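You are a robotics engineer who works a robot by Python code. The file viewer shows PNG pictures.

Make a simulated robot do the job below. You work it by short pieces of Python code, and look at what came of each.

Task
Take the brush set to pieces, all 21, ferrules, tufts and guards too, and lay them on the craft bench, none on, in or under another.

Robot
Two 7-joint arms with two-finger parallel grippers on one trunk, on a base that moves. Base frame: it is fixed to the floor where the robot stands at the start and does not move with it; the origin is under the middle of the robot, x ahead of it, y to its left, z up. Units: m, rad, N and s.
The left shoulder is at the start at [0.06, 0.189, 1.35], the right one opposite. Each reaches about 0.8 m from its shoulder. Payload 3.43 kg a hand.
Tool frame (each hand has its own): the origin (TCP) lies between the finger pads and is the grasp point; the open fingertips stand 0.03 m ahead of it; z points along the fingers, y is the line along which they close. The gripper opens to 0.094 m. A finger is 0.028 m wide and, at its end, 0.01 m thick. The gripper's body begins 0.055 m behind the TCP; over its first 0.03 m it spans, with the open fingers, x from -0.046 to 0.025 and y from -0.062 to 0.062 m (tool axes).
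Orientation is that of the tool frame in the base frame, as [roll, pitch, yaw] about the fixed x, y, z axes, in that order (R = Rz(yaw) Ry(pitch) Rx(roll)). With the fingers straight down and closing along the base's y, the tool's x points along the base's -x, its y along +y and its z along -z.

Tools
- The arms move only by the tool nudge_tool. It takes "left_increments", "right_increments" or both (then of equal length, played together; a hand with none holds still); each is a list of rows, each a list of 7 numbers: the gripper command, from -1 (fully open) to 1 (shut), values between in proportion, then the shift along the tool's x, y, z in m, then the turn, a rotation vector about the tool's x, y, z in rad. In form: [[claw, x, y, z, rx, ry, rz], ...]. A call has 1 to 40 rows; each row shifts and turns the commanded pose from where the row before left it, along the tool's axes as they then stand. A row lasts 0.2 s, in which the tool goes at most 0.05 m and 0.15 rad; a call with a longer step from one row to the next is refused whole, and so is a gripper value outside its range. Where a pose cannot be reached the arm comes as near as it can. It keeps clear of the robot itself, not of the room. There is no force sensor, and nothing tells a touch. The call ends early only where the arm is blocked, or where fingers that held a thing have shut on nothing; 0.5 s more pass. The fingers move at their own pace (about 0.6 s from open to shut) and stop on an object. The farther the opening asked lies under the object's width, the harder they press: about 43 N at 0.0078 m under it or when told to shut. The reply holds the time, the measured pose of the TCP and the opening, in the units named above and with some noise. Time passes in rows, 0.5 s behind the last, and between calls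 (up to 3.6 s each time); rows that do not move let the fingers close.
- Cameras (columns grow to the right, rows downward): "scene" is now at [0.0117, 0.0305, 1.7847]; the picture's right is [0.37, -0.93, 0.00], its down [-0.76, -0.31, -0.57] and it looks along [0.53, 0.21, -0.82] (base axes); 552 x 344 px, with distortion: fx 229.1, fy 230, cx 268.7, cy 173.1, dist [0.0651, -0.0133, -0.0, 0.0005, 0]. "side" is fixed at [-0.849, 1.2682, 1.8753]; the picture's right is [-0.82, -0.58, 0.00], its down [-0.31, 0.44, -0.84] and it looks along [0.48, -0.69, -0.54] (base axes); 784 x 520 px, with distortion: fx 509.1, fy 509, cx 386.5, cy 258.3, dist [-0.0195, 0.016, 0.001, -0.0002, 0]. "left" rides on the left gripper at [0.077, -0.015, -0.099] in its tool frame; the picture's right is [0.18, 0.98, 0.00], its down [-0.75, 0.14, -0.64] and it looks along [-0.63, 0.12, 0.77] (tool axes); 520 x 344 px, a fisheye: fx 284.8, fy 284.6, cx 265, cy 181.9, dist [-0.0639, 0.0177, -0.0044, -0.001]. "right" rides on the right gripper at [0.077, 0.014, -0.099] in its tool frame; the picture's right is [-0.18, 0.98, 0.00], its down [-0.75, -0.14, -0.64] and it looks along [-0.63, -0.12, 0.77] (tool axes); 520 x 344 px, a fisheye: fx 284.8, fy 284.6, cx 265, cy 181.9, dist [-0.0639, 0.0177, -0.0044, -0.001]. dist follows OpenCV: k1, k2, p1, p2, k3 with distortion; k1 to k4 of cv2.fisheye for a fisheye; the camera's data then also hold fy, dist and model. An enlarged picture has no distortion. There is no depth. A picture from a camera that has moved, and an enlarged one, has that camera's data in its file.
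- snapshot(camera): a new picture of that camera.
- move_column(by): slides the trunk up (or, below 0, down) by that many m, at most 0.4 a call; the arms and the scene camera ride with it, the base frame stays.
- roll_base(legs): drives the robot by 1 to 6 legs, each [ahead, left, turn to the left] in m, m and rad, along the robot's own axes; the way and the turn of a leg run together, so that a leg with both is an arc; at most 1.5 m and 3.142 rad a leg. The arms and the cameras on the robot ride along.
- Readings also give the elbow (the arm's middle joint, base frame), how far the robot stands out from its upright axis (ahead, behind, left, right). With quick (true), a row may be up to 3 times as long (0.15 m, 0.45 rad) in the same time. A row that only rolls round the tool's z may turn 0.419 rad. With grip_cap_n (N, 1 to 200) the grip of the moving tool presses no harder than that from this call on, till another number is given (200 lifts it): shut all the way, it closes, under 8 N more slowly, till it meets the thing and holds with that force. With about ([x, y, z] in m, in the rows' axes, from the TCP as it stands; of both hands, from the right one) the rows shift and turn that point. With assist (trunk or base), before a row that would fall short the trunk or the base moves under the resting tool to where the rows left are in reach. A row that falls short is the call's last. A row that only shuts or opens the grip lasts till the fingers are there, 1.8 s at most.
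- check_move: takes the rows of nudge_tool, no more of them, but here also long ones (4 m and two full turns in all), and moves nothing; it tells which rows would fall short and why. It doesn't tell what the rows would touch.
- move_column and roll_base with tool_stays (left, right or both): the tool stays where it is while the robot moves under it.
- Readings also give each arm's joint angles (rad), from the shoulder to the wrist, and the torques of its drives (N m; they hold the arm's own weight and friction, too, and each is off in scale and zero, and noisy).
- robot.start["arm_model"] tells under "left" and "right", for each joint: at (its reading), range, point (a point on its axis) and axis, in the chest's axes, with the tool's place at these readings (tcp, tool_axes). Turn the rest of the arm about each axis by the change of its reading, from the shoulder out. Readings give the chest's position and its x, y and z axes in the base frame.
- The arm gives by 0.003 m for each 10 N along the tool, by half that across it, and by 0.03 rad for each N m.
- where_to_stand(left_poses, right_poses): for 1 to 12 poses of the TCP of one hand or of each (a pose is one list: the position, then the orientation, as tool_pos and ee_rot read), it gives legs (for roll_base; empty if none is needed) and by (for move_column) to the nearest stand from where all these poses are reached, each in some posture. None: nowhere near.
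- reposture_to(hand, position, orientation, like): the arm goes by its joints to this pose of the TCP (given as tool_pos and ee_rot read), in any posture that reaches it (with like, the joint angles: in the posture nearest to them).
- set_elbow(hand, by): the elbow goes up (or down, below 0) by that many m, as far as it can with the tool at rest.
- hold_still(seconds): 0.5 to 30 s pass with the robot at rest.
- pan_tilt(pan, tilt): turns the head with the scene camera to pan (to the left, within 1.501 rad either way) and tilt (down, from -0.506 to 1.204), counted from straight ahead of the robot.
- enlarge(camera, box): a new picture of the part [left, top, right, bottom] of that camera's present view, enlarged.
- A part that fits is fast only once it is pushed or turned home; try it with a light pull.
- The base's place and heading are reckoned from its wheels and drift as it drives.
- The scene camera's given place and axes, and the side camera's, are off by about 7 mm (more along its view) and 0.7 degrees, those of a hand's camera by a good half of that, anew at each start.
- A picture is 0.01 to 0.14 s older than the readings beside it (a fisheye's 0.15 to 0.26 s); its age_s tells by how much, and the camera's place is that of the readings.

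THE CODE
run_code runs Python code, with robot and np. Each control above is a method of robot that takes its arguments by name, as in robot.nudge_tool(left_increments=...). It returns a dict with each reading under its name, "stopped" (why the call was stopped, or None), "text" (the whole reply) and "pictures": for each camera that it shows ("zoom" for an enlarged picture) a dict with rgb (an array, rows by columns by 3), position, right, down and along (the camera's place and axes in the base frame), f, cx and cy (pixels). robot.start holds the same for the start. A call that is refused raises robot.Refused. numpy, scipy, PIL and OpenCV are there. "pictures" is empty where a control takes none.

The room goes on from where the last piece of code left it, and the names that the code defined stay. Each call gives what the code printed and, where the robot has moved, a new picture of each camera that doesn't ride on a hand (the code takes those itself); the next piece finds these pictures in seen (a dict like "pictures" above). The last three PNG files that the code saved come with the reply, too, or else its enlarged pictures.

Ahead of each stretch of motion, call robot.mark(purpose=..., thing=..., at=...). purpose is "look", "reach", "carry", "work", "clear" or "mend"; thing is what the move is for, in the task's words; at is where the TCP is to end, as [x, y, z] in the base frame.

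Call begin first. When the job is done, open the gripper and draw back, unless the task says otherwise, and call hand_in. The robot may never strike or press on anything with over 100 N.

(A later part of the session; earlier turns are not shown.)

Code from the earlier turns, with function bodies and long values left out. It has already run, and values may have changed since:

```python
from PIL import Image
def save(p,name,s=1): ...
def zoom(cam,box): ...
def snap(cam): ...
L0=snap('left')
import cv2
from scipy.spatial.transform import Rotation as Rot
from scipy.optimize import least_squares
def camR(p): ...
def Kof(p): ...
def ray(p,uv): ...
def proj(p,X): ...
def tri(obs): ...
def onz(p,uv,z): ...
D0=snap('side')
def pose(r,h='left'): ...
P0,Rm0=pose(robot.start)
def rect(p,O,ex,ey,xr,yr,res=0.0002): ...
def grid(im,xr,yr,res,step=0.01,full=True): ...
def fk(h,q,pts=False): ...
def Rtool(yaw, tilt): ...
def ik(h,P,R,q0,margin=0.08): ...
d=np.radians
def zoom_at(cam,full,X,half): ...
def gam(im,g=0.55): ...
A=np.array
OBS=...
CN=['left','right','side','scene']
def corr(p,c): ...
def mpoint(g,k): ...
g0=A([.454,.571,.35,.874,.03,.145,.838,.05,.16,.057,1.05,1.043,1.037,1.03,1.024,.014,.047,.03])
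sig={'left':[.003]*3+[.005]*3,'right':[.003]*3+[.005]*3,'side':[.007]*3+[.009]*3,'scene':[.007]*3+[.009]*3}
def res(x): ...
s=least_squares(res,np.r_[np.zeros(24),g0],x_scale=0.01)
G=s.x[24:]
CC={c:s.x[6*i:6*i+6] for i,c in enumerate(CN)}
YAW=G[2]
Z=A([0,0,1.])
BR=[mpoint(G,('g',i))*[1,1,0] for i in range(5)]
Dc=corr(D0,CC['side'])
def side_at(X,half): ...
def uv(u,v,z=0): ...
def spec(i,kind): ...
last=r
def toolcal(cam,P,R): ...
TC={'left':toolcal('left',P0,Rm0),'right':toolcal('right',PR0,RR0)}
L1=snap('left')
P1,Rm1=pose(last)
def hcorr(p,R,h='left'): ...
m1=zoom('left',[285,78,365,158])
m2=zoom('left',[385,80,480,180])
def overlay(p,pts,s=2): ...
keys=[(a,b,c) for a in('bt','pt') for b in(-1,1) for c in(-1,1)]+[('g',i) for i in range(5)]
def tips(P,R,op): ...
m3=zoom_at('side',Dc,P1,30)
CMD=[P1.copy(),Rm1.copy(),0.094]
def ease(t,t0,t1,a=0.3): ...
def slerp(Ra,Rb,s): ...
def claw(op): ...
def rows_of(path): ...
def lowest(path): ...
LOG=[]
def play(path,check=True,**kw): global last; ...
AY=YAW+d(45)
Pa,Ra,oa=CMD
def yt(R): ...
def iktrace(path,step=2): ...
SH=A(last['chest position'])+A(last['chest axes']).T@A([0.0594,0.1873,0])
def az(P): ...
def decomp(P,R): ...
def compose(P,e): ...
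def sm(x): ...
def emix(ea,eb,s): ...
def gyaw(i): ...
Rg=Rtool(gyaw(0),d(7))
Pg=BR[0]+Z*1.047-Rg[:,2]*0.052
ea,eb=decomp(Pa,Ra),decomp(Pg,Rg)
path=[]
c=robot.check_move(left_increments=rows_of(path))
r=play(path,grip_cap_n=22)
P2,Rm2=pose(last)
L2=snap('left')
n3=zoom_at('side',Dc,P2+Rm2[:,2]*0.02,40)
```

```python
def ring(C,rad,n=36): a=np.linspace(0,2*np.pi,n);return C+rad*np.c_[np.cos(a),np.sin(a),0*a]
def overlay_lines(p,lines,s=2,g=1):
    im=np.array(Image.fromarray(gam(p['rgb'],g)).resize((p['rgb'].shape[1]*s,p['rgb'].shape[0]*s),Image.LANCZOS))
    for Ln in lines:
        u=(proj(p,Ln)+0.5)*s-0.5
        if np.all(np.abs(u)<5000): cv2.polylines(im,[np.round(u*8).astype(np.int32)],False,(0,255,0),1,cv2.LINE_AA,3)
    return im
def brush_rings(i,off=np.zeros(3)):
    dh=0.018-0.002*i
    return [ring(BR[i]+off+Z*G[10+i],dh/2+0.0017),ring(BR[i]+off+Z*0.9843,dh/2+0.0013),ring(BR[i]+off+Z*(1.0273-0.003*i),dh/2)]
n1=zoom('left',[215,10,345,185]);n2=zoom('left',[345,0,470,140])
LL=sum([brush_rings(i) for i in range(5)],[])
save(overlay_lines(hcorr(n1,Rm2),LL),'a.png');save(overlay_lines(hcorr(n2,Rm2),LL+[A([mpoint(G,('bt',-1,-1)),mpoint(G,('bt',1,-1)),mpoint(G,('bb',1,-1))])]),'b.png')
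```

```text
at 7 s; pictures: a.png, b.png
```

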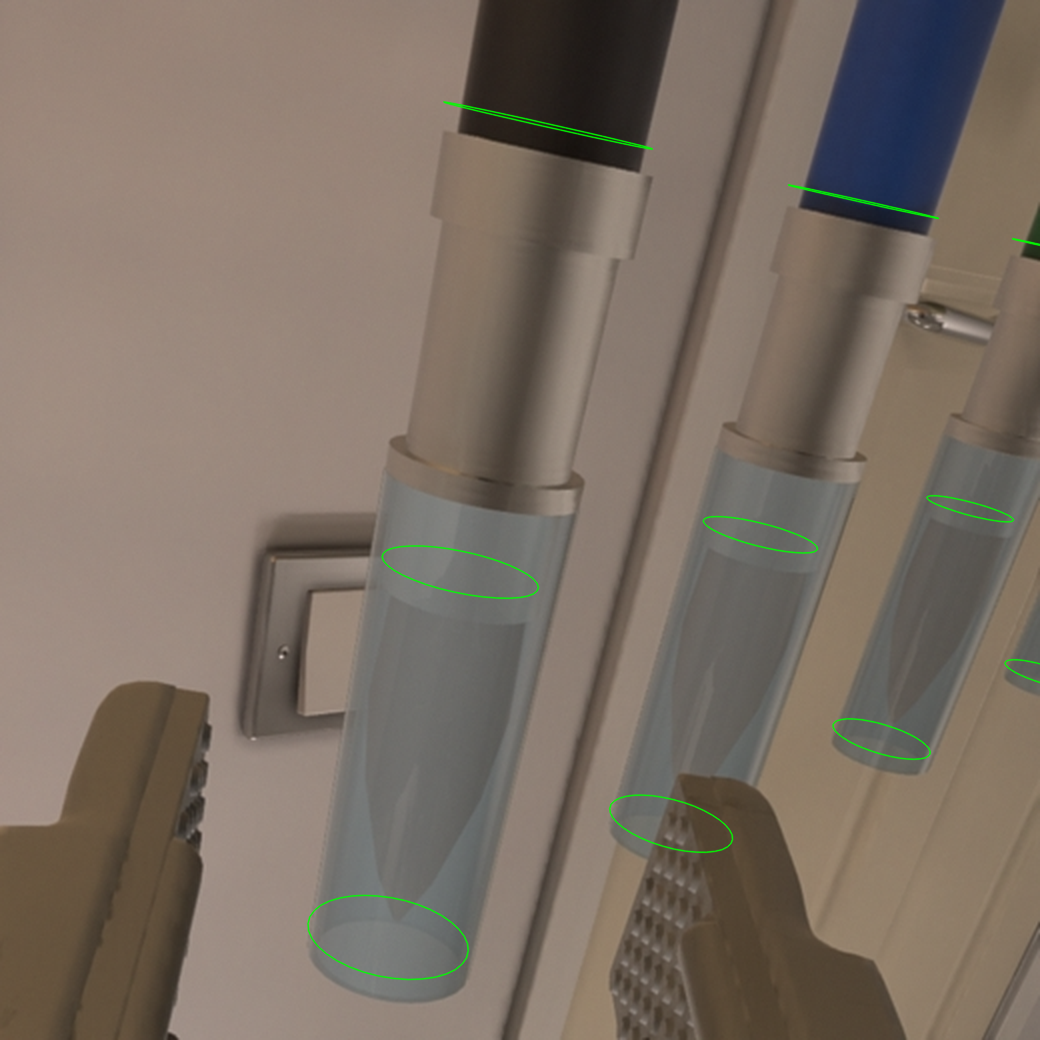

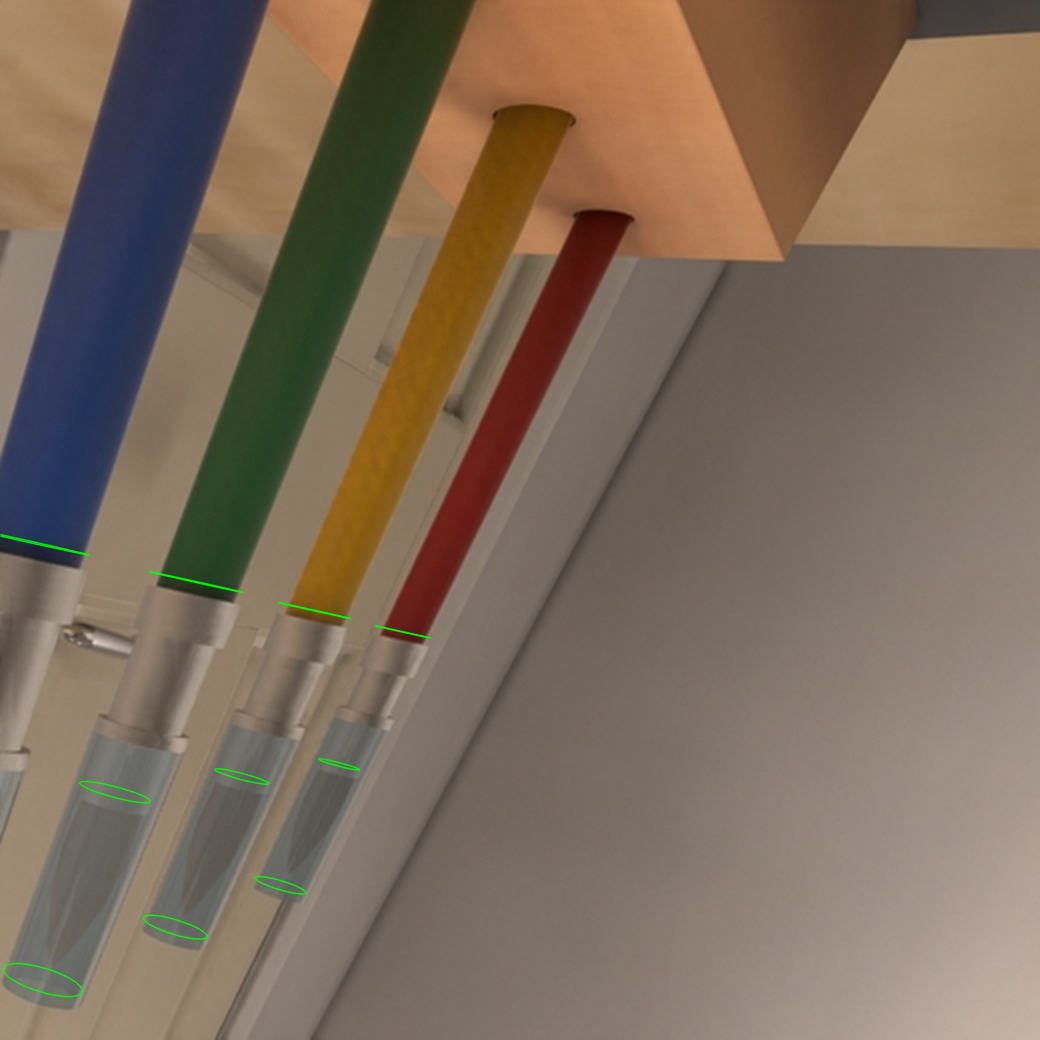

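```python
for p,(P,R) in [(L0,(P0,Rm0)),(L1,(P1,Rm1)),(L2,(P2,Rm2))]:
    print((p['position']-P)@R,p['right']@R,p['along']@R)
print(n3['position'],D0['position'])
h2=lambda *a:(A(a)+0.5)/2-0.5
OB2=[(c,0,p,u_,k) for c,p,u_,k in OBS]+[
('left',1,m1,h2(177,288),('pt',-1,-1)),('left',1,m1,h2(218,825),('pt',1,-1)),('left',1,m1,h2(275,505),('bt',-1,-1)),('left',1,m1,h2(293,819),('bt',1,-1)),('left',1,m1,h2(250,408),('bb',-1,-1)),
('left',1,m2,h2(505,262),('pt',-1,1)),('left',1,m2,h2(518,391),('bt',-1,1)),('left',1,m2,h2(215,873),('g',2)),('left',1,m2,h2(465,824),('g',3)),('left',1,m2,h2(714,774),('g',4)),
('side',1,m3,(521,305),('fl',-1,-1)),('side',1,m3,(599,330),('fl',1,-1)),('side',1,m3,(292,468),('fl',1,1)),
('side',2,n3,(351,211),('fl',-1,-1)),
('left',2,n1,h2(388,961),('g',0)),('left',2,n1,h2(548,154),('fb',0)),('left',2,n1,h2(861,221),('fb',1)),('left',2,n1,h2(881,754),('g',2)),
('left',2,n1,h2(209,693),('fl',1,-1)),('left',2,n1,h2(679,773),('fl',1,1)),('left',2,n1,h2(609,974),('fl',-1,1)),
('left',2,n2,h2(41,991),('g',2)),('left',2,n2,h2(174,936),('g',3)),('left',2,n2,h2(279,892),('g',4)),('left',2,n2,h2(193,594),('fb',2)),('left',2,n2,h2(311,620),('fb',3)),('left',2,n2,h2(400,638),('fb',4)),
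('left',2,n2,h2(785,262),('bt',1,1)),('left',2,n2,h2(534,119),('hb',3)),('left',2,n2,h2(603,218),('hb',4))]
PP=[(P0,Rm0,0.094),(P1,Rm1,0.094),(P2,Rm2,0.0476)];LP=[L0,L1,L2]
def odo(o,X):
    return Rot.from_rotvec([0,0,o[2]]).apply(X-A([0.19,-0.108,0]))+A([0.19+o[0],-0.108+o[1],0])
def res2(x):
    g=x[24:42];zf_=x[42];o=x[43:46];cn=x[46:64].reshape(3,6);tn=x[64:73].reshape(3,3);r=[]
    for cam,j,p,u_,k in OB2:
        i=CN.index(cam);c=x[6*i:6*i+6];P,R,op=PP[j]
        if cam=='left':
            q=corr(p,np.r_[R@c[:3],R@c[3:]]+cn[j])
            if j: q=corr(q,np.r_[odo(o,q['position'])-q['position'],0,0,o[2]])
        else: q=corr(p,c)
        if k[0]=='fl':
            X=P+tn[j]+R@[k[1]*g[15],k[2]*(g[16]-0.047+op/2),g[17]]
            if j: X=odo(o,X)
        elif k[0]=='fb': X=mpoint(g,('g',k[1]));X[2]=zf_
        elif k[0]=='hb': X=mpoint(g,('g',k[1]));X[2]=g[3]
        else: X=mpoint(g,k)
        r+=list((proj(q,X)-u_)/(2 if k[0] in('fl','fr') and cam!='side' else 1.0))
    for i,c in enumerate(CN): r+=list(x[6*i:6*i+6]/sig[c])
    r+=list((g[15:]-g0[15:])/0.001)+list(o/[.003,.003,.005])+list((cn/([.0005]*3+[.0012]*3)).ravel())+list(tn.ravel()/.0006)
    return A(r)
x0=np.r_[TC['left'],s.x[6:],0.984,np.zeros(30)]
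s2=least_squares(res2,x0,x_scale=0.01);x=s2.x
print(x[:24].reshape(4,6));print(x[24:43]);print(x[43:46]);print(x[46:64].reshape(3,6));print(x[64:].reshape(3,3));print(np.round(s2.fun[:2*len(OB2)],1))
print(np.sqrt(np.diag(np.linalg.inv(s2.jac.T@s2.jac)))[24:46])
```

```text
[ 0.0773 -0.0156 -0.1003] [ 0.184   0.9829 -0.0002] [-0.6304  0.1182  0.7672]
[ 0.0756 -0.014  -0.0998] [ 0.185   0.9827 -0.0016] [-0.6301  0.1198  0.7673]
[ 0.0772 -0.014  -0.1007] [ 0.1846  0.9827 -0.0037] [-0.6309  0.1214  0.7664]
[-0.849   1.2682  1.8753] [-0.849   1.2682  1.8753]
[[ 0.0063  0.0027 -0.0009  0.0219 -0.021  -0.0077]
 [-0.0055  0.0004 -0.0022 -0.0029 -0.0216  0.0051]
 [-0.009  -0.0138 -0.0073 -0.0061 -0.0113  0.0039]
 [ 0.01    0.0214  0.007  -0.0066  0.      0.0078]]
[0.4403 0.5699 0.3576 0.9078 0.0252 0.1414 0.8725 0.049  0.1508 0.0545 1.0805 1.0712 1.0642 1.0568 1.0506 0.014  0.0478 0.0269 0.9869]
[-0.0063  0.0051 -0.015 ]
[[ 0.0008  0.0001 -0.0013  0.0059  0.0052 -0.0053]
 [ 0.0015 -0.0017  0.0005  0.0035  0.0039  0.0035]
 [-0.002  -0.0001 -0.0023  0.0071 -0.0082 -0.0103]]
[[-0.0003  0.0001 -0.0002]
 [ 0.0012 -0.      0.0017]
 [-0.0007  0.0028  0.0016]]
[   0.7   -3.3    0.3   -2.3    0.7    3.6   -2.1    3.1   -0.3   -1.5    1.8   -0.3   -0.1   -0.2   -1.     1.7    1.1   -0.9    1.1    1.3   -1.5    0.1
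    2.6    2.    -2.5    3.4    3.1   -3.6   -1.3   -1.2   -3.5   -2.8    2.3   -5.6   -2.7   -4.     0.8    5.9   -9.    -0.3    8.5    4.9    2.7    1.
   -3.2    0.5    1.6   -2.8   -6.6   -0.     8.8    4.8    2.5   -0.5   -0.7    0.2   -2.5    1.     0.3   -2.    -0.9   -2.1   -1.5    0.3   -0.7   -2.7
   -0.1    1.1   -5.1   -0.1   -2.5   -0.2    5.7    1.9   -6.8   -2.7   -2.     0.7    1.1   -2.8    4.8   -4.9    3.    -5.     0.5   -0.3   -0.2   -0.
   -0.7    0.3   -1.    -0.2   -2.    -1.5   -0.9    1.4    4.5   -3.7   -3.6    8.6   -1.    -8.9   -1.5    6.7   10.7   -6.2    8.1   -2.    -3.8    0.9
   -5.8   -0.1   -4.6    0.8    2.7    0.3    3.1    1.7   -4.9   -0.8    2.7    4.4   -5.   -10.6   -1.8    2.5    1.5    2.3    0.5   -0.9    0.9    0.1
   -3.7    1.9   -3.7    0.2    1.    -0.1    5.6    2.     9.8    5.7    6.9    2.    12.8    2.5   17.6    3.8 -103.    -5.    24.    -2.1   30.9   -2.7]
[0.0007 0.0008 0.0019 0.0007 0.0001 0.0003 0.0008 0.0002 0.0003 0.0001 0.0005 0.0006 0.0005 0.0005 0.0006 0.0001 0.0002 0.0005 0.0006 0.0013 0.0008 0.0019]
at 7 s; pictures: none, as the robot has not moved
```

```python
OB2[-3]=('left',2,n2,h2(785,262),('bt',-1,1))
s2=least_squares(res2,x0,x_scale=0.01);x=s2.x
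print(x[:24].reshape(4,6));print(x[24:43]);print(x[43:46]);print(x[46:64].reshape(3,6));print(x[64:].reshape(3,3));print(np.round(s2.fun[:2*len(OB2)],1))
print(np.sqrt(np.diag(np.linalg.inv(s2.jac.T@s2.jac)))[24:46])
```

```text
[[ 0.0034  0.0002  0.0009  0.0033 -0.0028  0.0026]
 [-0.0029  0.0001 -0.002   0.0001 -0.0016  0.004 ]
 [ 0.0023 -0.004   0.0022 -0.0033 -0.0043 -0.0066]
 [ 0.0004  0.0081  0.0031  0.0115  0.0019 -0.0002]]
[0.4367 0.5699 0.3422 0.9073 0.0277 0.1395 0.8716 0.0492 0.1495 0.0559 1.0779 1.0704 1.0633 1.0562 1.0491 0.0137 0.0479 0.0282 0.9864]
[ 0.0008 -0.0003  0.0016]
[[-0.0001  0.0004  0.0001  0.0007 -0.0004  0.0006]
 [ 0.0004 -0.0006  0.0001 -0.0012 -0.0001 -0.0005]
 [-0.0001  0.0002 -0.0004 -0.0002  0.0004  0.0003]]
[[ 0.0001 -0.0006 -0.0002]
 [ 0.0005  0.0003  0.0003]
 [-0.0008  0.0001 -0.    ]]
[-0.1  0.4 -0.2 -0.1  0.4  0.4  0.  -1.1 -0.  -0.3  0.4  0.4 -0.3 -0.5 -0.   0.4  0.1 -1.6 -0.6  0.3  0.2  1.   0.3  0.7  0.8  0.4  0.4 -0.6  0.   0.1 -0.1
  0.5  1.1 -0.2 -0.3 -0.1  0.7 -0.1 -0.2 -0.1  0.1  0.1 -0.2 -0.7 -1.3 -1.6  0.5  0.9  2.3  0.9  0.8  0.7 -0.2  0.2  0.5  0.7 -2.3 -0.  -0.4 -0.9 -0.3  0.5
  0.5 -0.4 -1.4 -1.2 -1.6 -0.7  0.   0.1 -0.7  0.6  0.3  0.1  0.4 -1.5  0.7 -0.1  0.1 -0.3 -0.4  0.2 -0.5 -0.2  0.4  0.9 -0.4  0.1 -0.2  0.4  0.2 -0.4  0.4
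 -0.7 -0.2  0.1  0.7 -0.6 -0.6  1.2  0.2 -0.5 -0.7 -0.2  0.8 -0.2 -0.3 -0.7 -0.2  0.6 -0.4  0.2  0.1  0.2 -0.6 -0.7  0.5 -0.1  0.5  0.9 -0.5  2.3  0.8 -1.5
  0.3 -0.5  0.4  0.4 -0.4 -0.8 -1.4  0.8 -0.6  0.5 -0.5  1.   0.3 -0.1 -0.1  0.   0.1  0.1  0.5  0.3  0.8  0.3  0.3  1.  -1.2 -0.5 -0.3 -0.   0.6 -0.1]
[0.0007 0.0008 0.0018 0.0007 0.0001 0.0003 0.0008 0.0002 0.0003 0.0001 0.0005 0.0006 0.0005 0.0005 0.0006 0.0001 0.0002 0.0005 0.0006 0.0013 0.0008 0.0019]
at 7 s; pictures: none, as the robot has not moved
```

```python
G=x[24:42].copy();ZF=x[42];o=x[43:46]
def unodo(X): return Rot.from_rotvec([0,0,-o[2]]).apply(X-A([0.19+o[0],-0.108+o[1],0]))+A([0.19,-0.108,0])
G[:2]=unodo(A([G[0],G[1],0]))[:2];G[2]-=o[2]
TC['left']=x[:6].copy()
cs=x[12:18].copy();ps=D0['position']+cs[:3];CC['side']=np.r_[unodo(ps)-D0['position'],cs[3:]-[0,0,o[2]]];CC['scene']=x[18:24].copy()
Dc=corr(D0,CC['side'])
YAW=G[2];U=A([np.cos(YAW),np.sin(YAW),0]);V=A([-np.sin(YAW),np.cos(YAW),0])
BR=[mpoint(G,('g',i))*[1,1,0] for i in range(5)];print(BR)
ZB=0.863
def ftop(i): return ZF+0.043-0.003*i
Rg=Rtool(gyaw(0),d(2));Pg=BR[0]+Z*1.049-Rg[:,2]*0.0215
BIAS=A([0.001,-0.0005,0.001])
Pa,Ra,oa=CMD
path=[(Pa+(Pg-BIAS-Pa)*ease(t,0,0.8),slerp(Ra,Rg,ease(t,0,0.8)),oa) for t in np.arange(1,5)*0.2]
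path+=[(path[-1][0],Rg,oa),(path[-1][0],Rg,0.0)]
play(path)
def look(tag='',half=38,dz=0.0):
    P,R=pose(last)
    a=side_at(P+R[:,2]*0.02+Z*dz,half);b=zoom('left',[170,0,370,200])
    im=np.hstack([a['rgb'],b['rgb'][::-1,::-1][:a['rgb'].shape[0]] if b['rgb'].shape[0]>=a['rgb'].shape[0] else np.pad(b['rgb'][::-1,::-1],((0,a['rgb'].shape[0]-b['rgb'].shape[0]),(0,0),(0,0)))]).copy()
    cv2.putText(im,tag,(5,20),0,0.6,(255,0,0),2);return im
save(look('gripped'),'a.png')
assert 0.015<last['left_opening']<0.025
Pa=CMD[0].copy()
robot.mark(purpose='work',thing='guard of the black brush',at=list(Pa+Z*0.07))
play([(Pa+Z*z,Rg,0.0) for z in(0.002,0.005,0.009,0.013,0.016)])
save(look('pulled',60,-0.07),'b.png')
```

```text
[array([0.4743, 0.4644, 0.    ]), array([0.4556, 0.5171, 0.    ]), array([0.4369, 0.5699, 0.    ]), array([0.4182, 0.6226, 0.    ]), array([0.3996, 0.6753, 0.    ])]
t 10.0 err mm [ 0.2 -2.5  3. ] mrad [-2. -2.  3.] open 0.0217 tq [-1.36, -11.3, -4.82, -0.99, -0.11, -1.18, 0.03] stop None
t 11.4 err mm [0.1 0.  1.3] mrad [-4.  1.  3.] open 0.0216 tq [-0.62, -11.34, -6.05, -1.37, -0.12, -1.51, 0.0] stop None
at 11 s; pictures: scene, side, a.png, b.png
```

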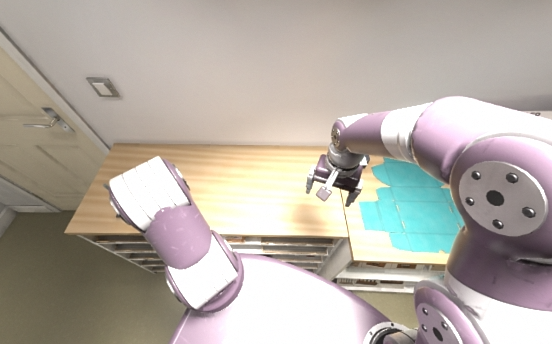

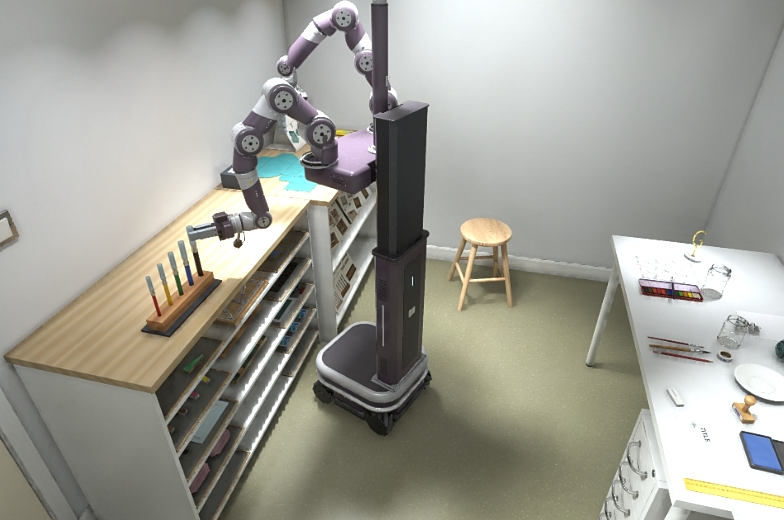

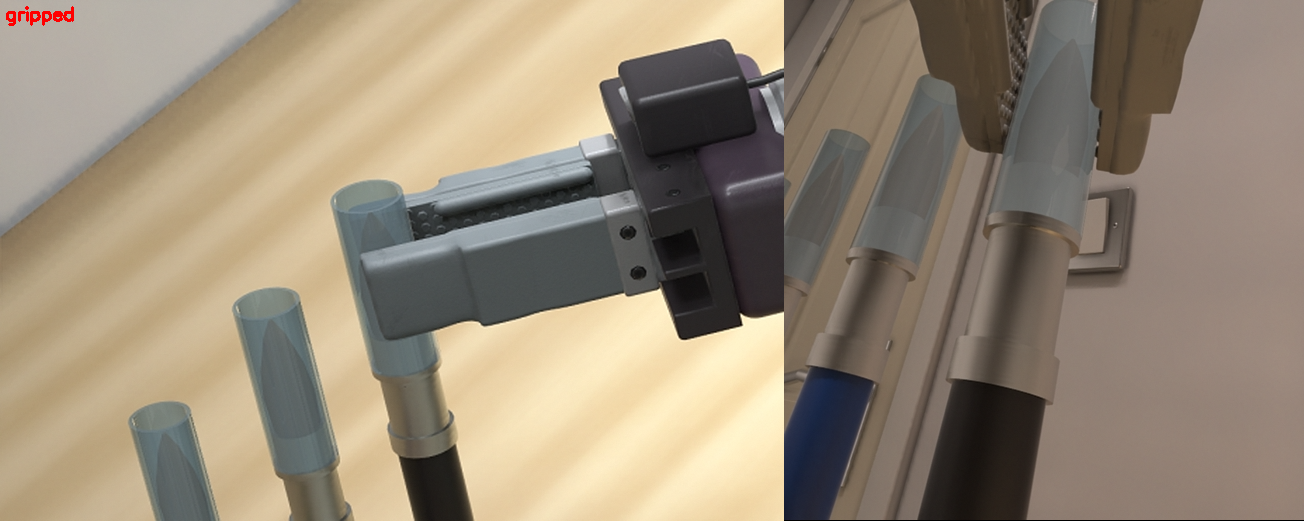

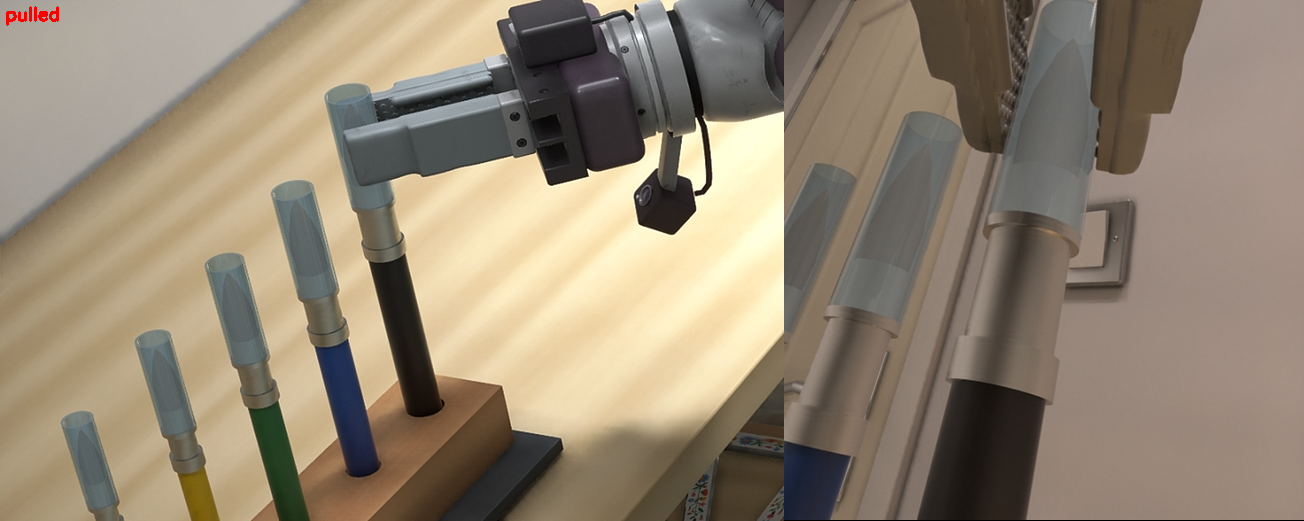

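```python
save(overlay(side_at(BR[2]+Z*0.93,65),[mpoint(G,k) for k in keys],2),'a.png')
Pr,Rr=pose(last,'right')
C={'left':[CMD[0].copy(),CMD[1].copy(),0.0],'right':[A([0.5397,-0.0991,1.2692]),Rtool(0.002,np.pi/2),0.094]}
print(Pr,last['right_ee_rot'])
ch=A(last['chest position']);SHS={'left':A([0.2518,0.0812,1.347]),'right':A([0.2513,-0.2965,1.347])};print(ch)
def az(P,h='left'): return np.arctan2(P[1]-SHS[h][1],P[0]-SHS[h][0])
def decomp(P,R,h='left'):
    M=Rtool(az(P,h),0).T@R; return Rot.from_matrix(M).as_euler('YXZ')
def compose(P,e,h='left'): return Rtool(az(P,h),0)@Rot.from_euler('YXZ',e).as_matrix()
def rows_of(path,h):
    P,R=C[h][0],C[h][1];rows=[]
    for p,r_,op in path:
        dp=R.T@(p-P);dr=Rot.from_matrix(R.T@r_).as_rotvec()
        dp[np.abs(dp)<1e-8]=0;dr[np.abs(dr)<1e-8]=0
        rows.append([claw(op)]+[float(x) for x in dp]+[float(x) for x in dr]);P,R=p,r_
    return rows
def prep(left,right):
    ps={h:list(p) for h,p in(('left',left),('right',right)) if p};n=max(len(p) for p in ps.values());args={}
    for h,p in ps.items():
        p+= [p[-1]]*(n-len(p));rows=rows_of(p,h);a=A(rows)
        m=(np.linalg.norm(a[:,1:4],axis=1).max(),np.linalg.norm(a[:,4:],axis=1).max())
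        assert m[0]<=0.05 and m[1]<=0.15,(h,m)
        assert lowest(p)>ZB+0.02,(h,lowest(p))
        args[h+'_increments']=rows
    return ps,args
def check(left=None,right=None):
    t=robot.check_move(**prep(left,right)[1])['text']
    if t!='every row is in reach': print(t)
    return t=='every row is in reach'
def play(left=None,right=None,chk=True,**kw):
    global last
    if chk: assert check(left,right)
    ps,args=prep(left,right)
    r=robot.nudge_tool(**args,**kw);last=r
    for h,p in ps.items(): C[h]=[p[-1][0].copy(),p[-1][1].copy(),p[-1][2]]
    LOG.append(({h:[np.copy(v) for v in C[h]] for h in C},r));s_='t %.1f'%r['time']
    for h in C:
        P,R=pose(r,h);s_+=' | %s mm %s mrad %s open %.4f'%(h[0],np.round((P-C[h][0])*1000,1),np.round(Rot.from_matrix(R@C[h][1].T).as_rotvec()*1000),r[h+'_opening'])
    print(s_)
    if r['stopped']: print(r['text']); raise RuntimeError('stopped')
    return r
def T(n): return np.arange(1,n+1)*0.2
W=uv(0.545,-0.21,ZB+0.07);PSI=az(W,'right');E=A([np.cos(PSI),np.sin(PSI),0]);N=A([-E[1],E[0],0]);print(W,np.degrees(PSI-YAW))
RRw=Rtool(PSI,d(45))
def rgrip(h): return A([0.014-0.707*h,0,0.029-0.707*h])
def carry_in(i,zg,zt,tilt,up):
    # left: out of the stand and over to the work place
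    Pa,Ra,_=C['left'];Rb=Rtool(PSI,np.pi/2+tilt);Pb=W+E*(zg-0.899)-Rb[:,2]*zt
    ea,eb=decomp(Pa,Ra),decomp(Pb,Rb);path=[];t0=0.2+up/0.06;n=int(np.ceil((t0+3.0)/0.2));t1=n*0.2
    for t in T(n):
        p=Pa+Z*(up+0.01)*ease(t,0,t0+0.4)+(Pb-Pa-Z*(up+0.01))*A([ease(t,t0,t1),ease(t,t0,t1),ease(t,t0+0.7,t1)])
        path.append((p,compose(p,emix(ea,eb,ease(t,t0,t1,0.2))),0.0))
    return path
lp=carry_in(0,1.050,0.0215,d(2),0.03)
Pa,Ra,_=C['right'];Pb=W-RRw@rgrip(0.008)-RRw[:,2]*0.055;ea,eb=decomp(Pa,Ra,'right'),decomp(Pb,RRw,'right');rp=[]
for t in T(len(lp)):
    p=Pa+(Pb-Pa)*ease(t,0,2.6);rp.append((p,compose(p,ea+(eb-ea)*ease(t,0.2,2.8),'right'),0.094+(0.042-0.094)*ease(t,0.2,1.4)))
print(check(lp,rp))
# dry check of the closest pairing: left on the ferrule, right on the handle
Rb=Rtool(PSI,np.pi/2);Pf=W+E*0.103-Rb[:,2]*0.022
lp2=lp+[(lp[-1][0]+(Pf-lp[-1][0])*k/6,Rb,0.03) for k in range(1,7)];rp2=rp+[(Pb+RRw[:,2]*0.055*k/6,RRw,0.02) for k in range(1,7)]
print(check(lp2,rp2))
print(ik('right',rp2[-1][0]-ch,RRw,A([-.7,1,.6,1.2,0,-.5,0])),ik('left',lp[-1][0]+E*0.065-ch,lp[-1][1],A([0,1,.6,1.2,0,.5,0])))
```

```text
[ 0.5396 -0.0989  1.2693] [-3.14, -0.001, -3.138]
[ 0.1924 -0.1056  1.3467]
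[ 0.5838 -0.0159  0.933 ] 20.644976398076388
Traceback (most recent call last):
  File "code21", line 58, in <module>
    print(check(lp,rp))
          ~~~~~^^^^^^^
  File "code21", line 27, in check
    t=robot.check_move(**prep(left,right)[1])['text']
                         ~~~~^^^^^^^^^^^^
  File "code21", line 22, in prep
    assert m[0]<=0.05 and m[1]<=0.15,(h,m)
           ^^^^^^^^^^^^^^^^^^^^^^^^^
AssertionError: ('left', (np.float64(0.04388994415990169), np.float64(0.15486713255484222)))
at 11 s; pictures: a.png
```

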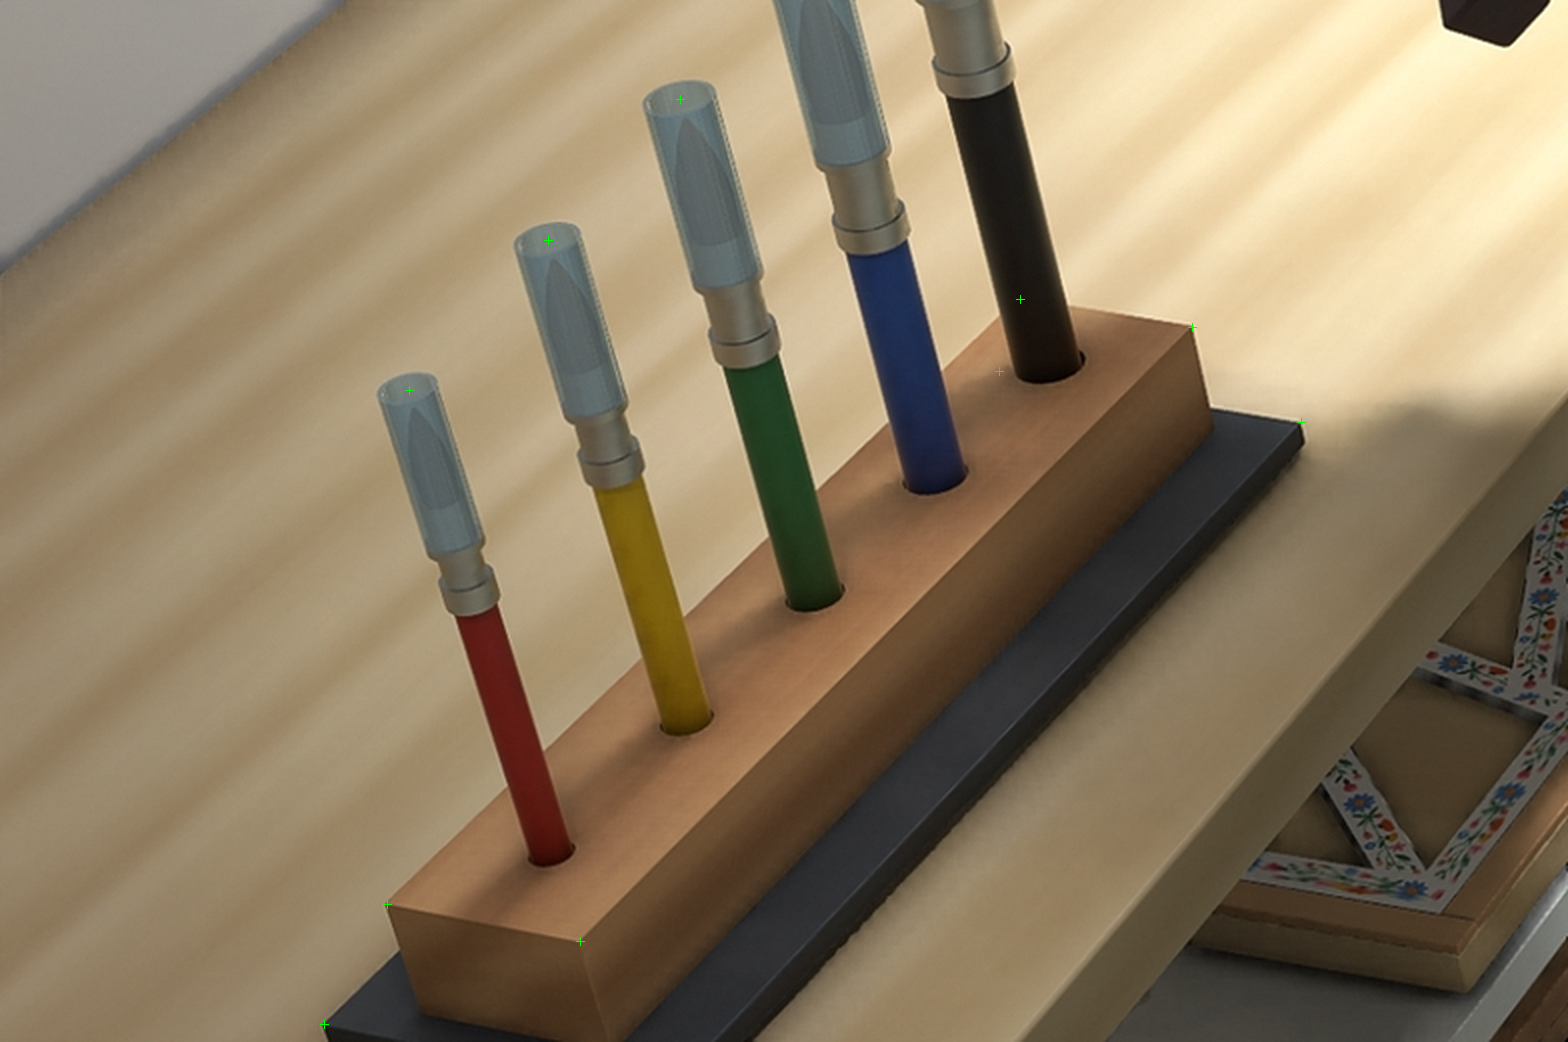

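```python
def carry_in(i,zg,zt,tilt,up):
    Pa,Ra,_=C['left'];Rb=Rtool(PSI,np.pi/2+tilt);Pb=W+E*(zg-ZH)-Rb[:,2]*zt
    ea,eb=decomp(Pa,Ra),decomp(Pb,Rb);path=[];t0=0.2+up/0.06;n=int(np.ceil((t0+3.3)/0.2));t1=n*0.2
    for t in T(n):
        p=Pa+Z*(up+0.01)*ease(t,0,t0+0.4)+(Pb-Pa-Z*(up+0.01))*A([ease(t,t0,t1),ease(t,t0,t1),ease(t,t0+0.7,t1)])
        path.append((p,compose(p,emix(ea,eb,ease(t,t0,t1,0.2))),0.0))
    return path
ZH=0.899
lp=carry_in(0,1.050,0.0215,d(2),0.03)
Pa,Ra,_=C['right'];Pb=W-RRw@rgrip(0.008)-RRw[:,2]*0.055;ea,eb=decomp(Pa,Ra,'right'),decomp(Pb,RRw,'right');rp=[]
for t in T(len(lp)):
    p=Pa+(Pb-Pa)*ease(t,0,2.6);rp.append((p,compose(p,ea+(eb-ea)*ease(t,0.2,2.8),'right'),0.094+(0.042-0.094)*ease(t,0.2,1.4)))
print(check(lp,rp))
end_t=C['left'][1].T@(BR[0]+Z*(0.872+0.016)-C['left'][0])
for p,r_,o_ in lp: e_=p+r_@end_t;print(np.round([e_@U,e_@V,e_[2]],3),end=' ')
Rb=Rtool(PSI,np.pi/2);Pf=W+E*0.103-Rb[:,2]*0.022
lp2=lp+[(lp[-1][0]+(Pf-lp[-1][0])*k/6,Rb,0.03) for k in range(1,7)];rp2=rp+[(Pb+RRw[:,2]*0.055*k/6,RRw,0.02) for k in range(1,7)]
print(check(lp2,rp2))
print(ik('right',rp2[-1][0]-ch,RRw,A([-.7,1,.6,1.2,0,-.5,0])),ik('left',lp[-1][0]+E*0.065-ch,lp[-1][1],A([0,1,.6,1.2,0,.5,0])))
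```

```text
True
[0.602 0.279 0.891] [0.602 0.279 0.9  ] [0.602 0.279 0.911] [0.602 0.278 0.921] [0.601 0.264 0.927] [0.598 0.236 0.927] [0.592 0.196 0.928] [0.585 0.149 0.931] [0.576 0.098 0.932] [0.566 0.051 0.931] [0.555 0.008 0.928] [ 0.544 -0.032  0.925] [ 0.534 -0.068  0.924] [ 0.527 -0.101  0.924] [ 0.522 -0.133  0.924] [ 0.52  -0.162  0.925] [ 0.519 -0.187  0.927] [ 0.52  -0.205  0.929] [ 0.522 -0.216  0.93 ] [ 0.522 -0.219  0.93 ] True
(array([-0.7   ,  0.9248,  0.875 ,  1.4508, -0.0005, -0.8935, -0.0008]), np.float64(1.3009318147660979e-05)) (array([ 0.0834,  1.2841,  0.3423,  0.8407, -0.0015,  0.7014,  0.6185]), np.float64(3.167643016573414e-05))
at 11 s; pictures: scene, side
```

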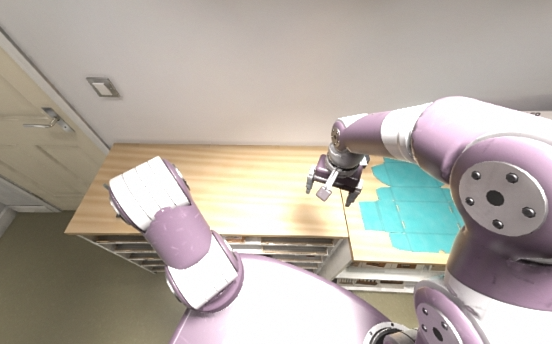

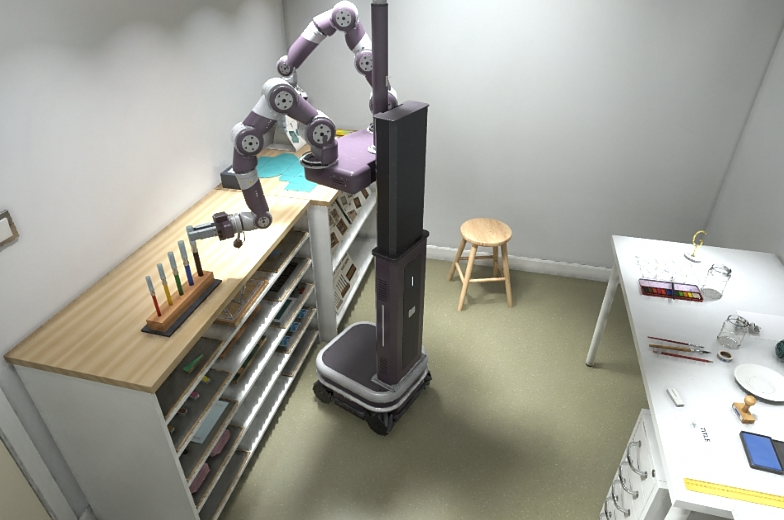

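```python
robot.mark(purpose='carry',thing='black brush',at=list(lp[-1][0]))
r=play(lp,rp);print(r['left_joint angles'],r['right_joint angles'],r['chest position'])
def hand_at(h,X,half):
    R=pose(last,h)[1];f=hcorr(snap(h),R,h);return hcorr(zoom_at(h,f,X,half),R,h)
def scene_at(X,half):
    f=corr(snap('scene'),CC['scene']);return corr(zoom_at('scene',f,X,half),CC['scene'])
def strip(p,O,Ed,xr=(-0.04,0.2),yr=(-0.025,0.025),res=0.0002,g=1,tag=''):
    dd=O-p['position'];dd-=Ed*(dd@Ed);dd/=np.linalg.norm(dd);ey=np.cross(Ed,dd)
    if ey@(np.cross(Z,Ed))<0 and abs(ey[2])<0.6 or ey[2]<=-0.6: ey=-ey
    im=grid(gam(rect(p,O,Ed,ey,xr,yr,res),g),xr,yr,res,0.01,False)
    c=int(round(yr[1]/res));im[c,::4]=(0,255,0)
    cv2.putText(im,tag+' up=N%.2f Z%.2f'%(ey@np.cross(Z,Ed),ey[2]),(40,im.shape[0]-8),0,0.5,(255,0,0),1);return im
def views(name='a.png',hands=('right','left')):
    M=W+E*0.08
    ims=[strip(side_at(M,45),W,E,tag='side'),strip(scene_at(M,45),W,E,tag='scene')]
    for h in hands:
        try: ims.append(strip(hand_at(h,M if h=='left' else W+E*0.04,75),W,E,tag=h))
        except Exception as e: print(h,e)
    save(np.vstack(ims),name)
views();save(snap('right'),'b.png',2);save(side_at(W+E*0.05+Z*0.05,70),'c.png')
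```

```text
t 16.6 | l mm [-0.2 -0.8  2.3] mrad [-0. -4.  1.] open 0.0216 | r mm [-0.  -0.6  0.6] mrad [0. 1. 0.] open 0.0418
[-0.003, 1.096, 0.431, 1.157, -0.003, 0.476, 0.703] [-0.7, 0.99, 0.529, 1.955, 0.0, -1.121, 0.0] [0.1936, -0.1073, 1.3466]
at 17 s; pictures: scene, side, a.png, b.png, c.png
```

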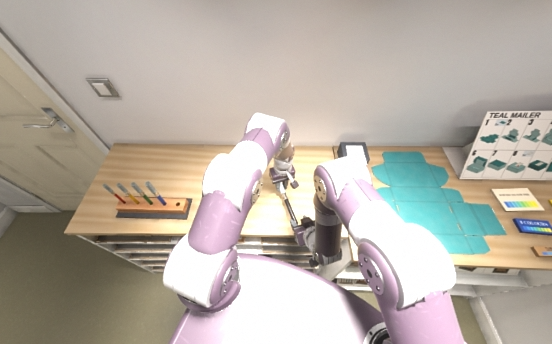

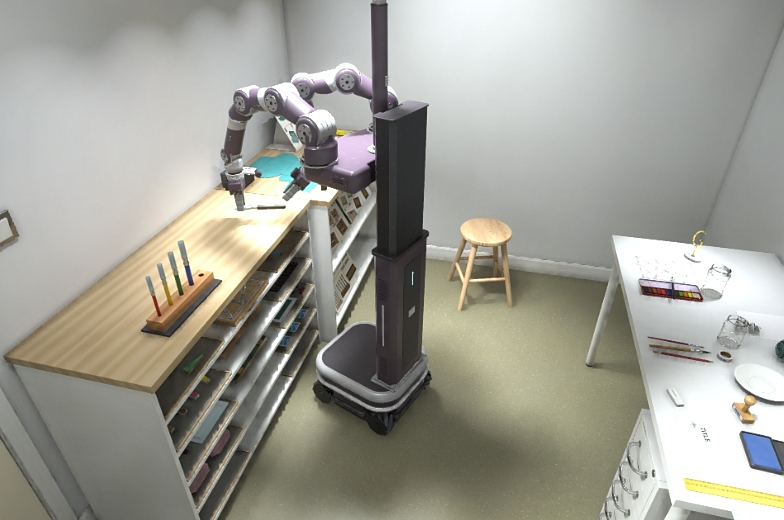

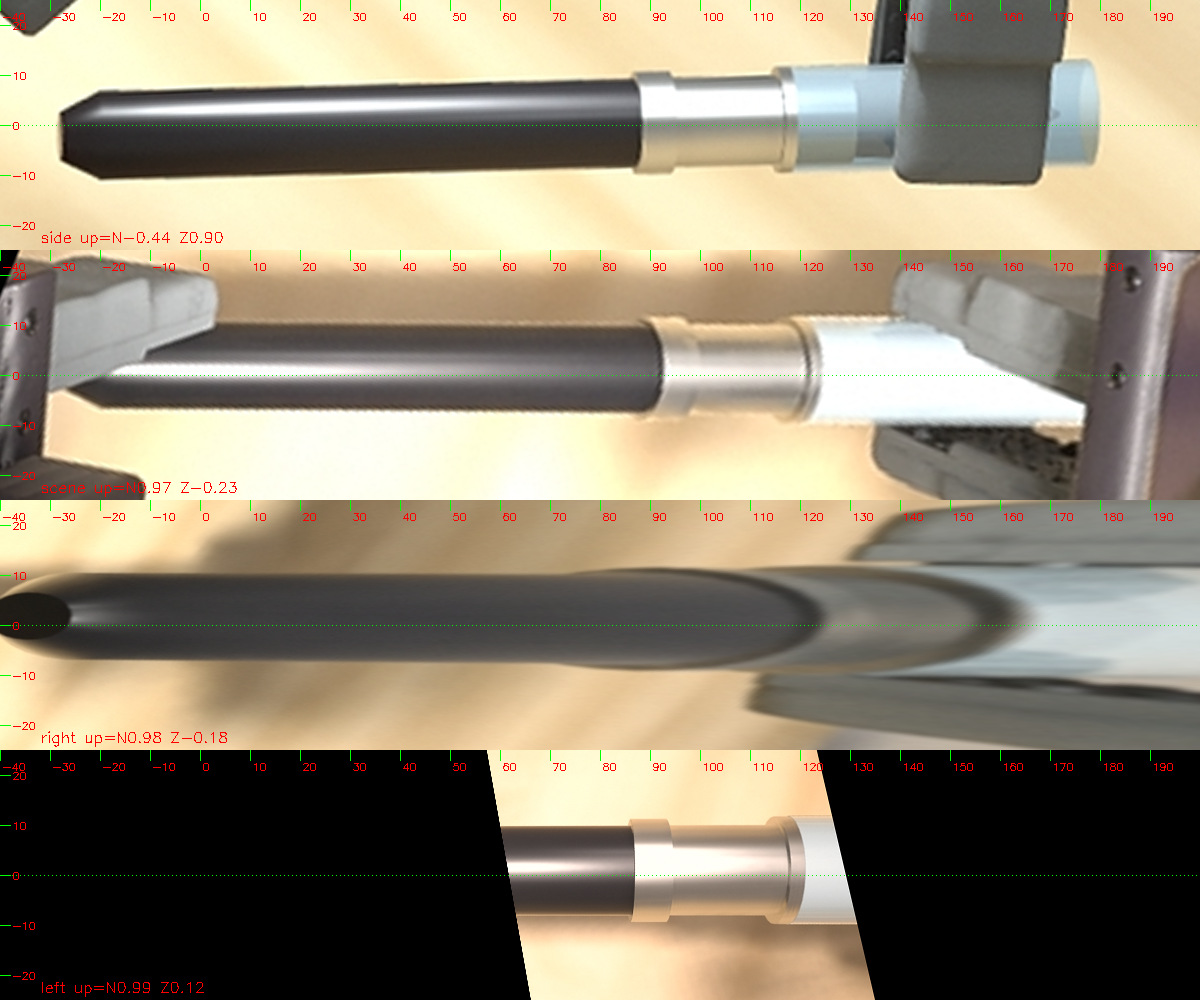

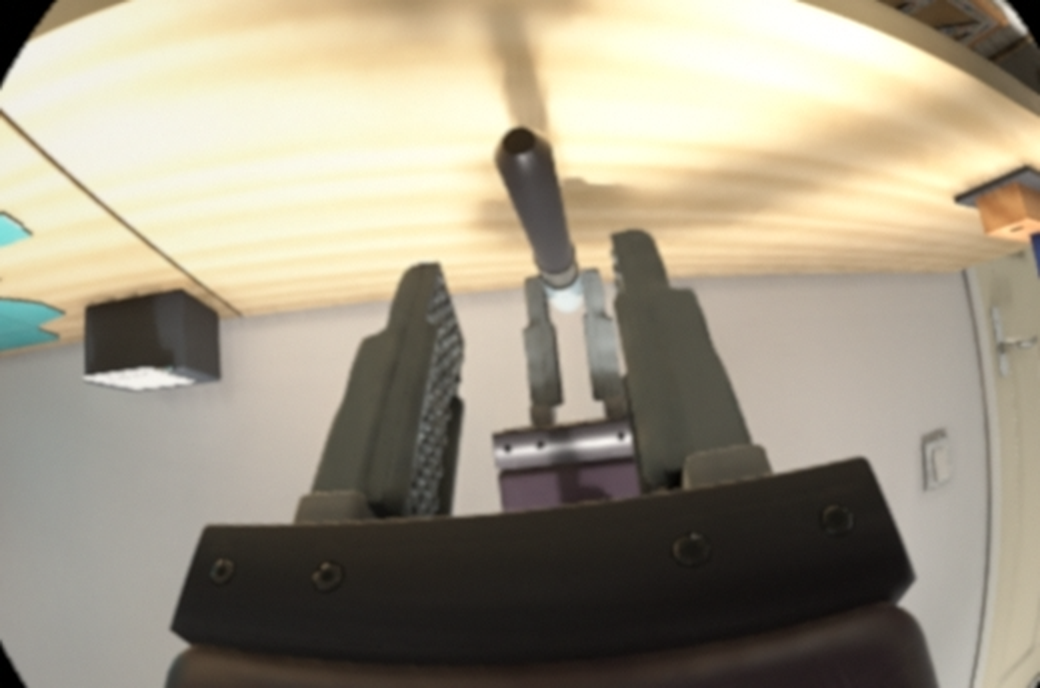

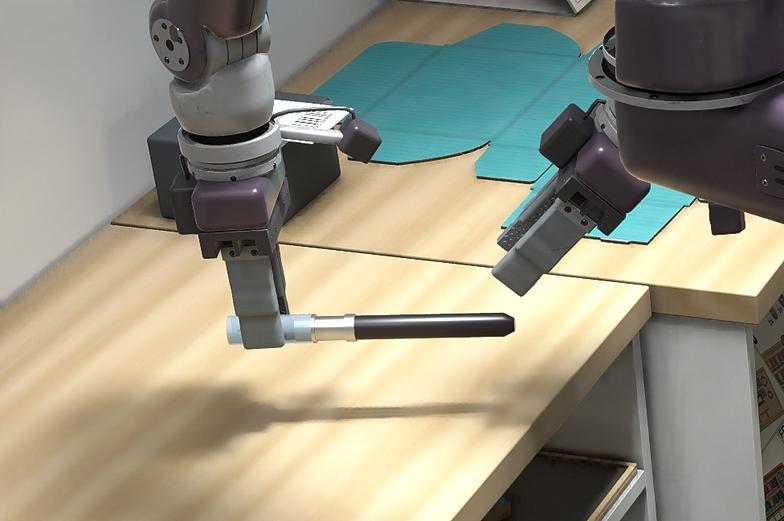

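```python
Pa,Ra,oa=C['right'];Pb=W+N*0.0017-Z*0.001-RRw@rgrip(0.008)
robot.mark(purpose='reach',thing='handle of the black brush',at=list(Pb))
rp=[(Pa+(Pb-Pa)*ease(t,0,0.8),RRw,oa) for t in T(5)]+[(Pb,RRw,0.0)]
play(right=rp)
views('a.png',('right',))
assert 0.014<last['right_opening']<0.021
tq0=A(last['left_joint torques'])
Ed=E+0.02*Z-0.003*N
Pa,Ra,_=C['left']
robot.mark(purpose='work',thing='guard of the black brush',at=list(Pa+Ed*0.068))
play(left=[(Pa+Ed*s_,Ra,0.0) for s_ in(0.002,0.005,0.009,0.013,0.016)])
print(tq0,last['left_joint torques'])
views('b.png',('right',));save(side_at(W+E*0.07+Z*0.02,50),'c.png')
```

```text
t 18.5 | l mm [-0.1 -0.7  2.3] mrad [ 2. -3. -0.] open 0.0216 | r mm [ 1.5 -0.2  1.8] mrad [-0.  2.  3.] open 0.0162
t 19.8 | l mm [1.4 0.3 2.2] mrad [ 1. -2.  1.] open 0.0216 | r mm [ 1.7 -0.2  1.7] mrad [-2.  4.  1.] open 0.0162
[ -0.42 -16.77  -8.58  -2.38   0.08   0.07   0.03] [-0.67, -17.25, -8.73, -2.63, -0.1, -0.09, 0.0]
at 20 s; pictures: scene, side, a.png, b.png, c.png
```

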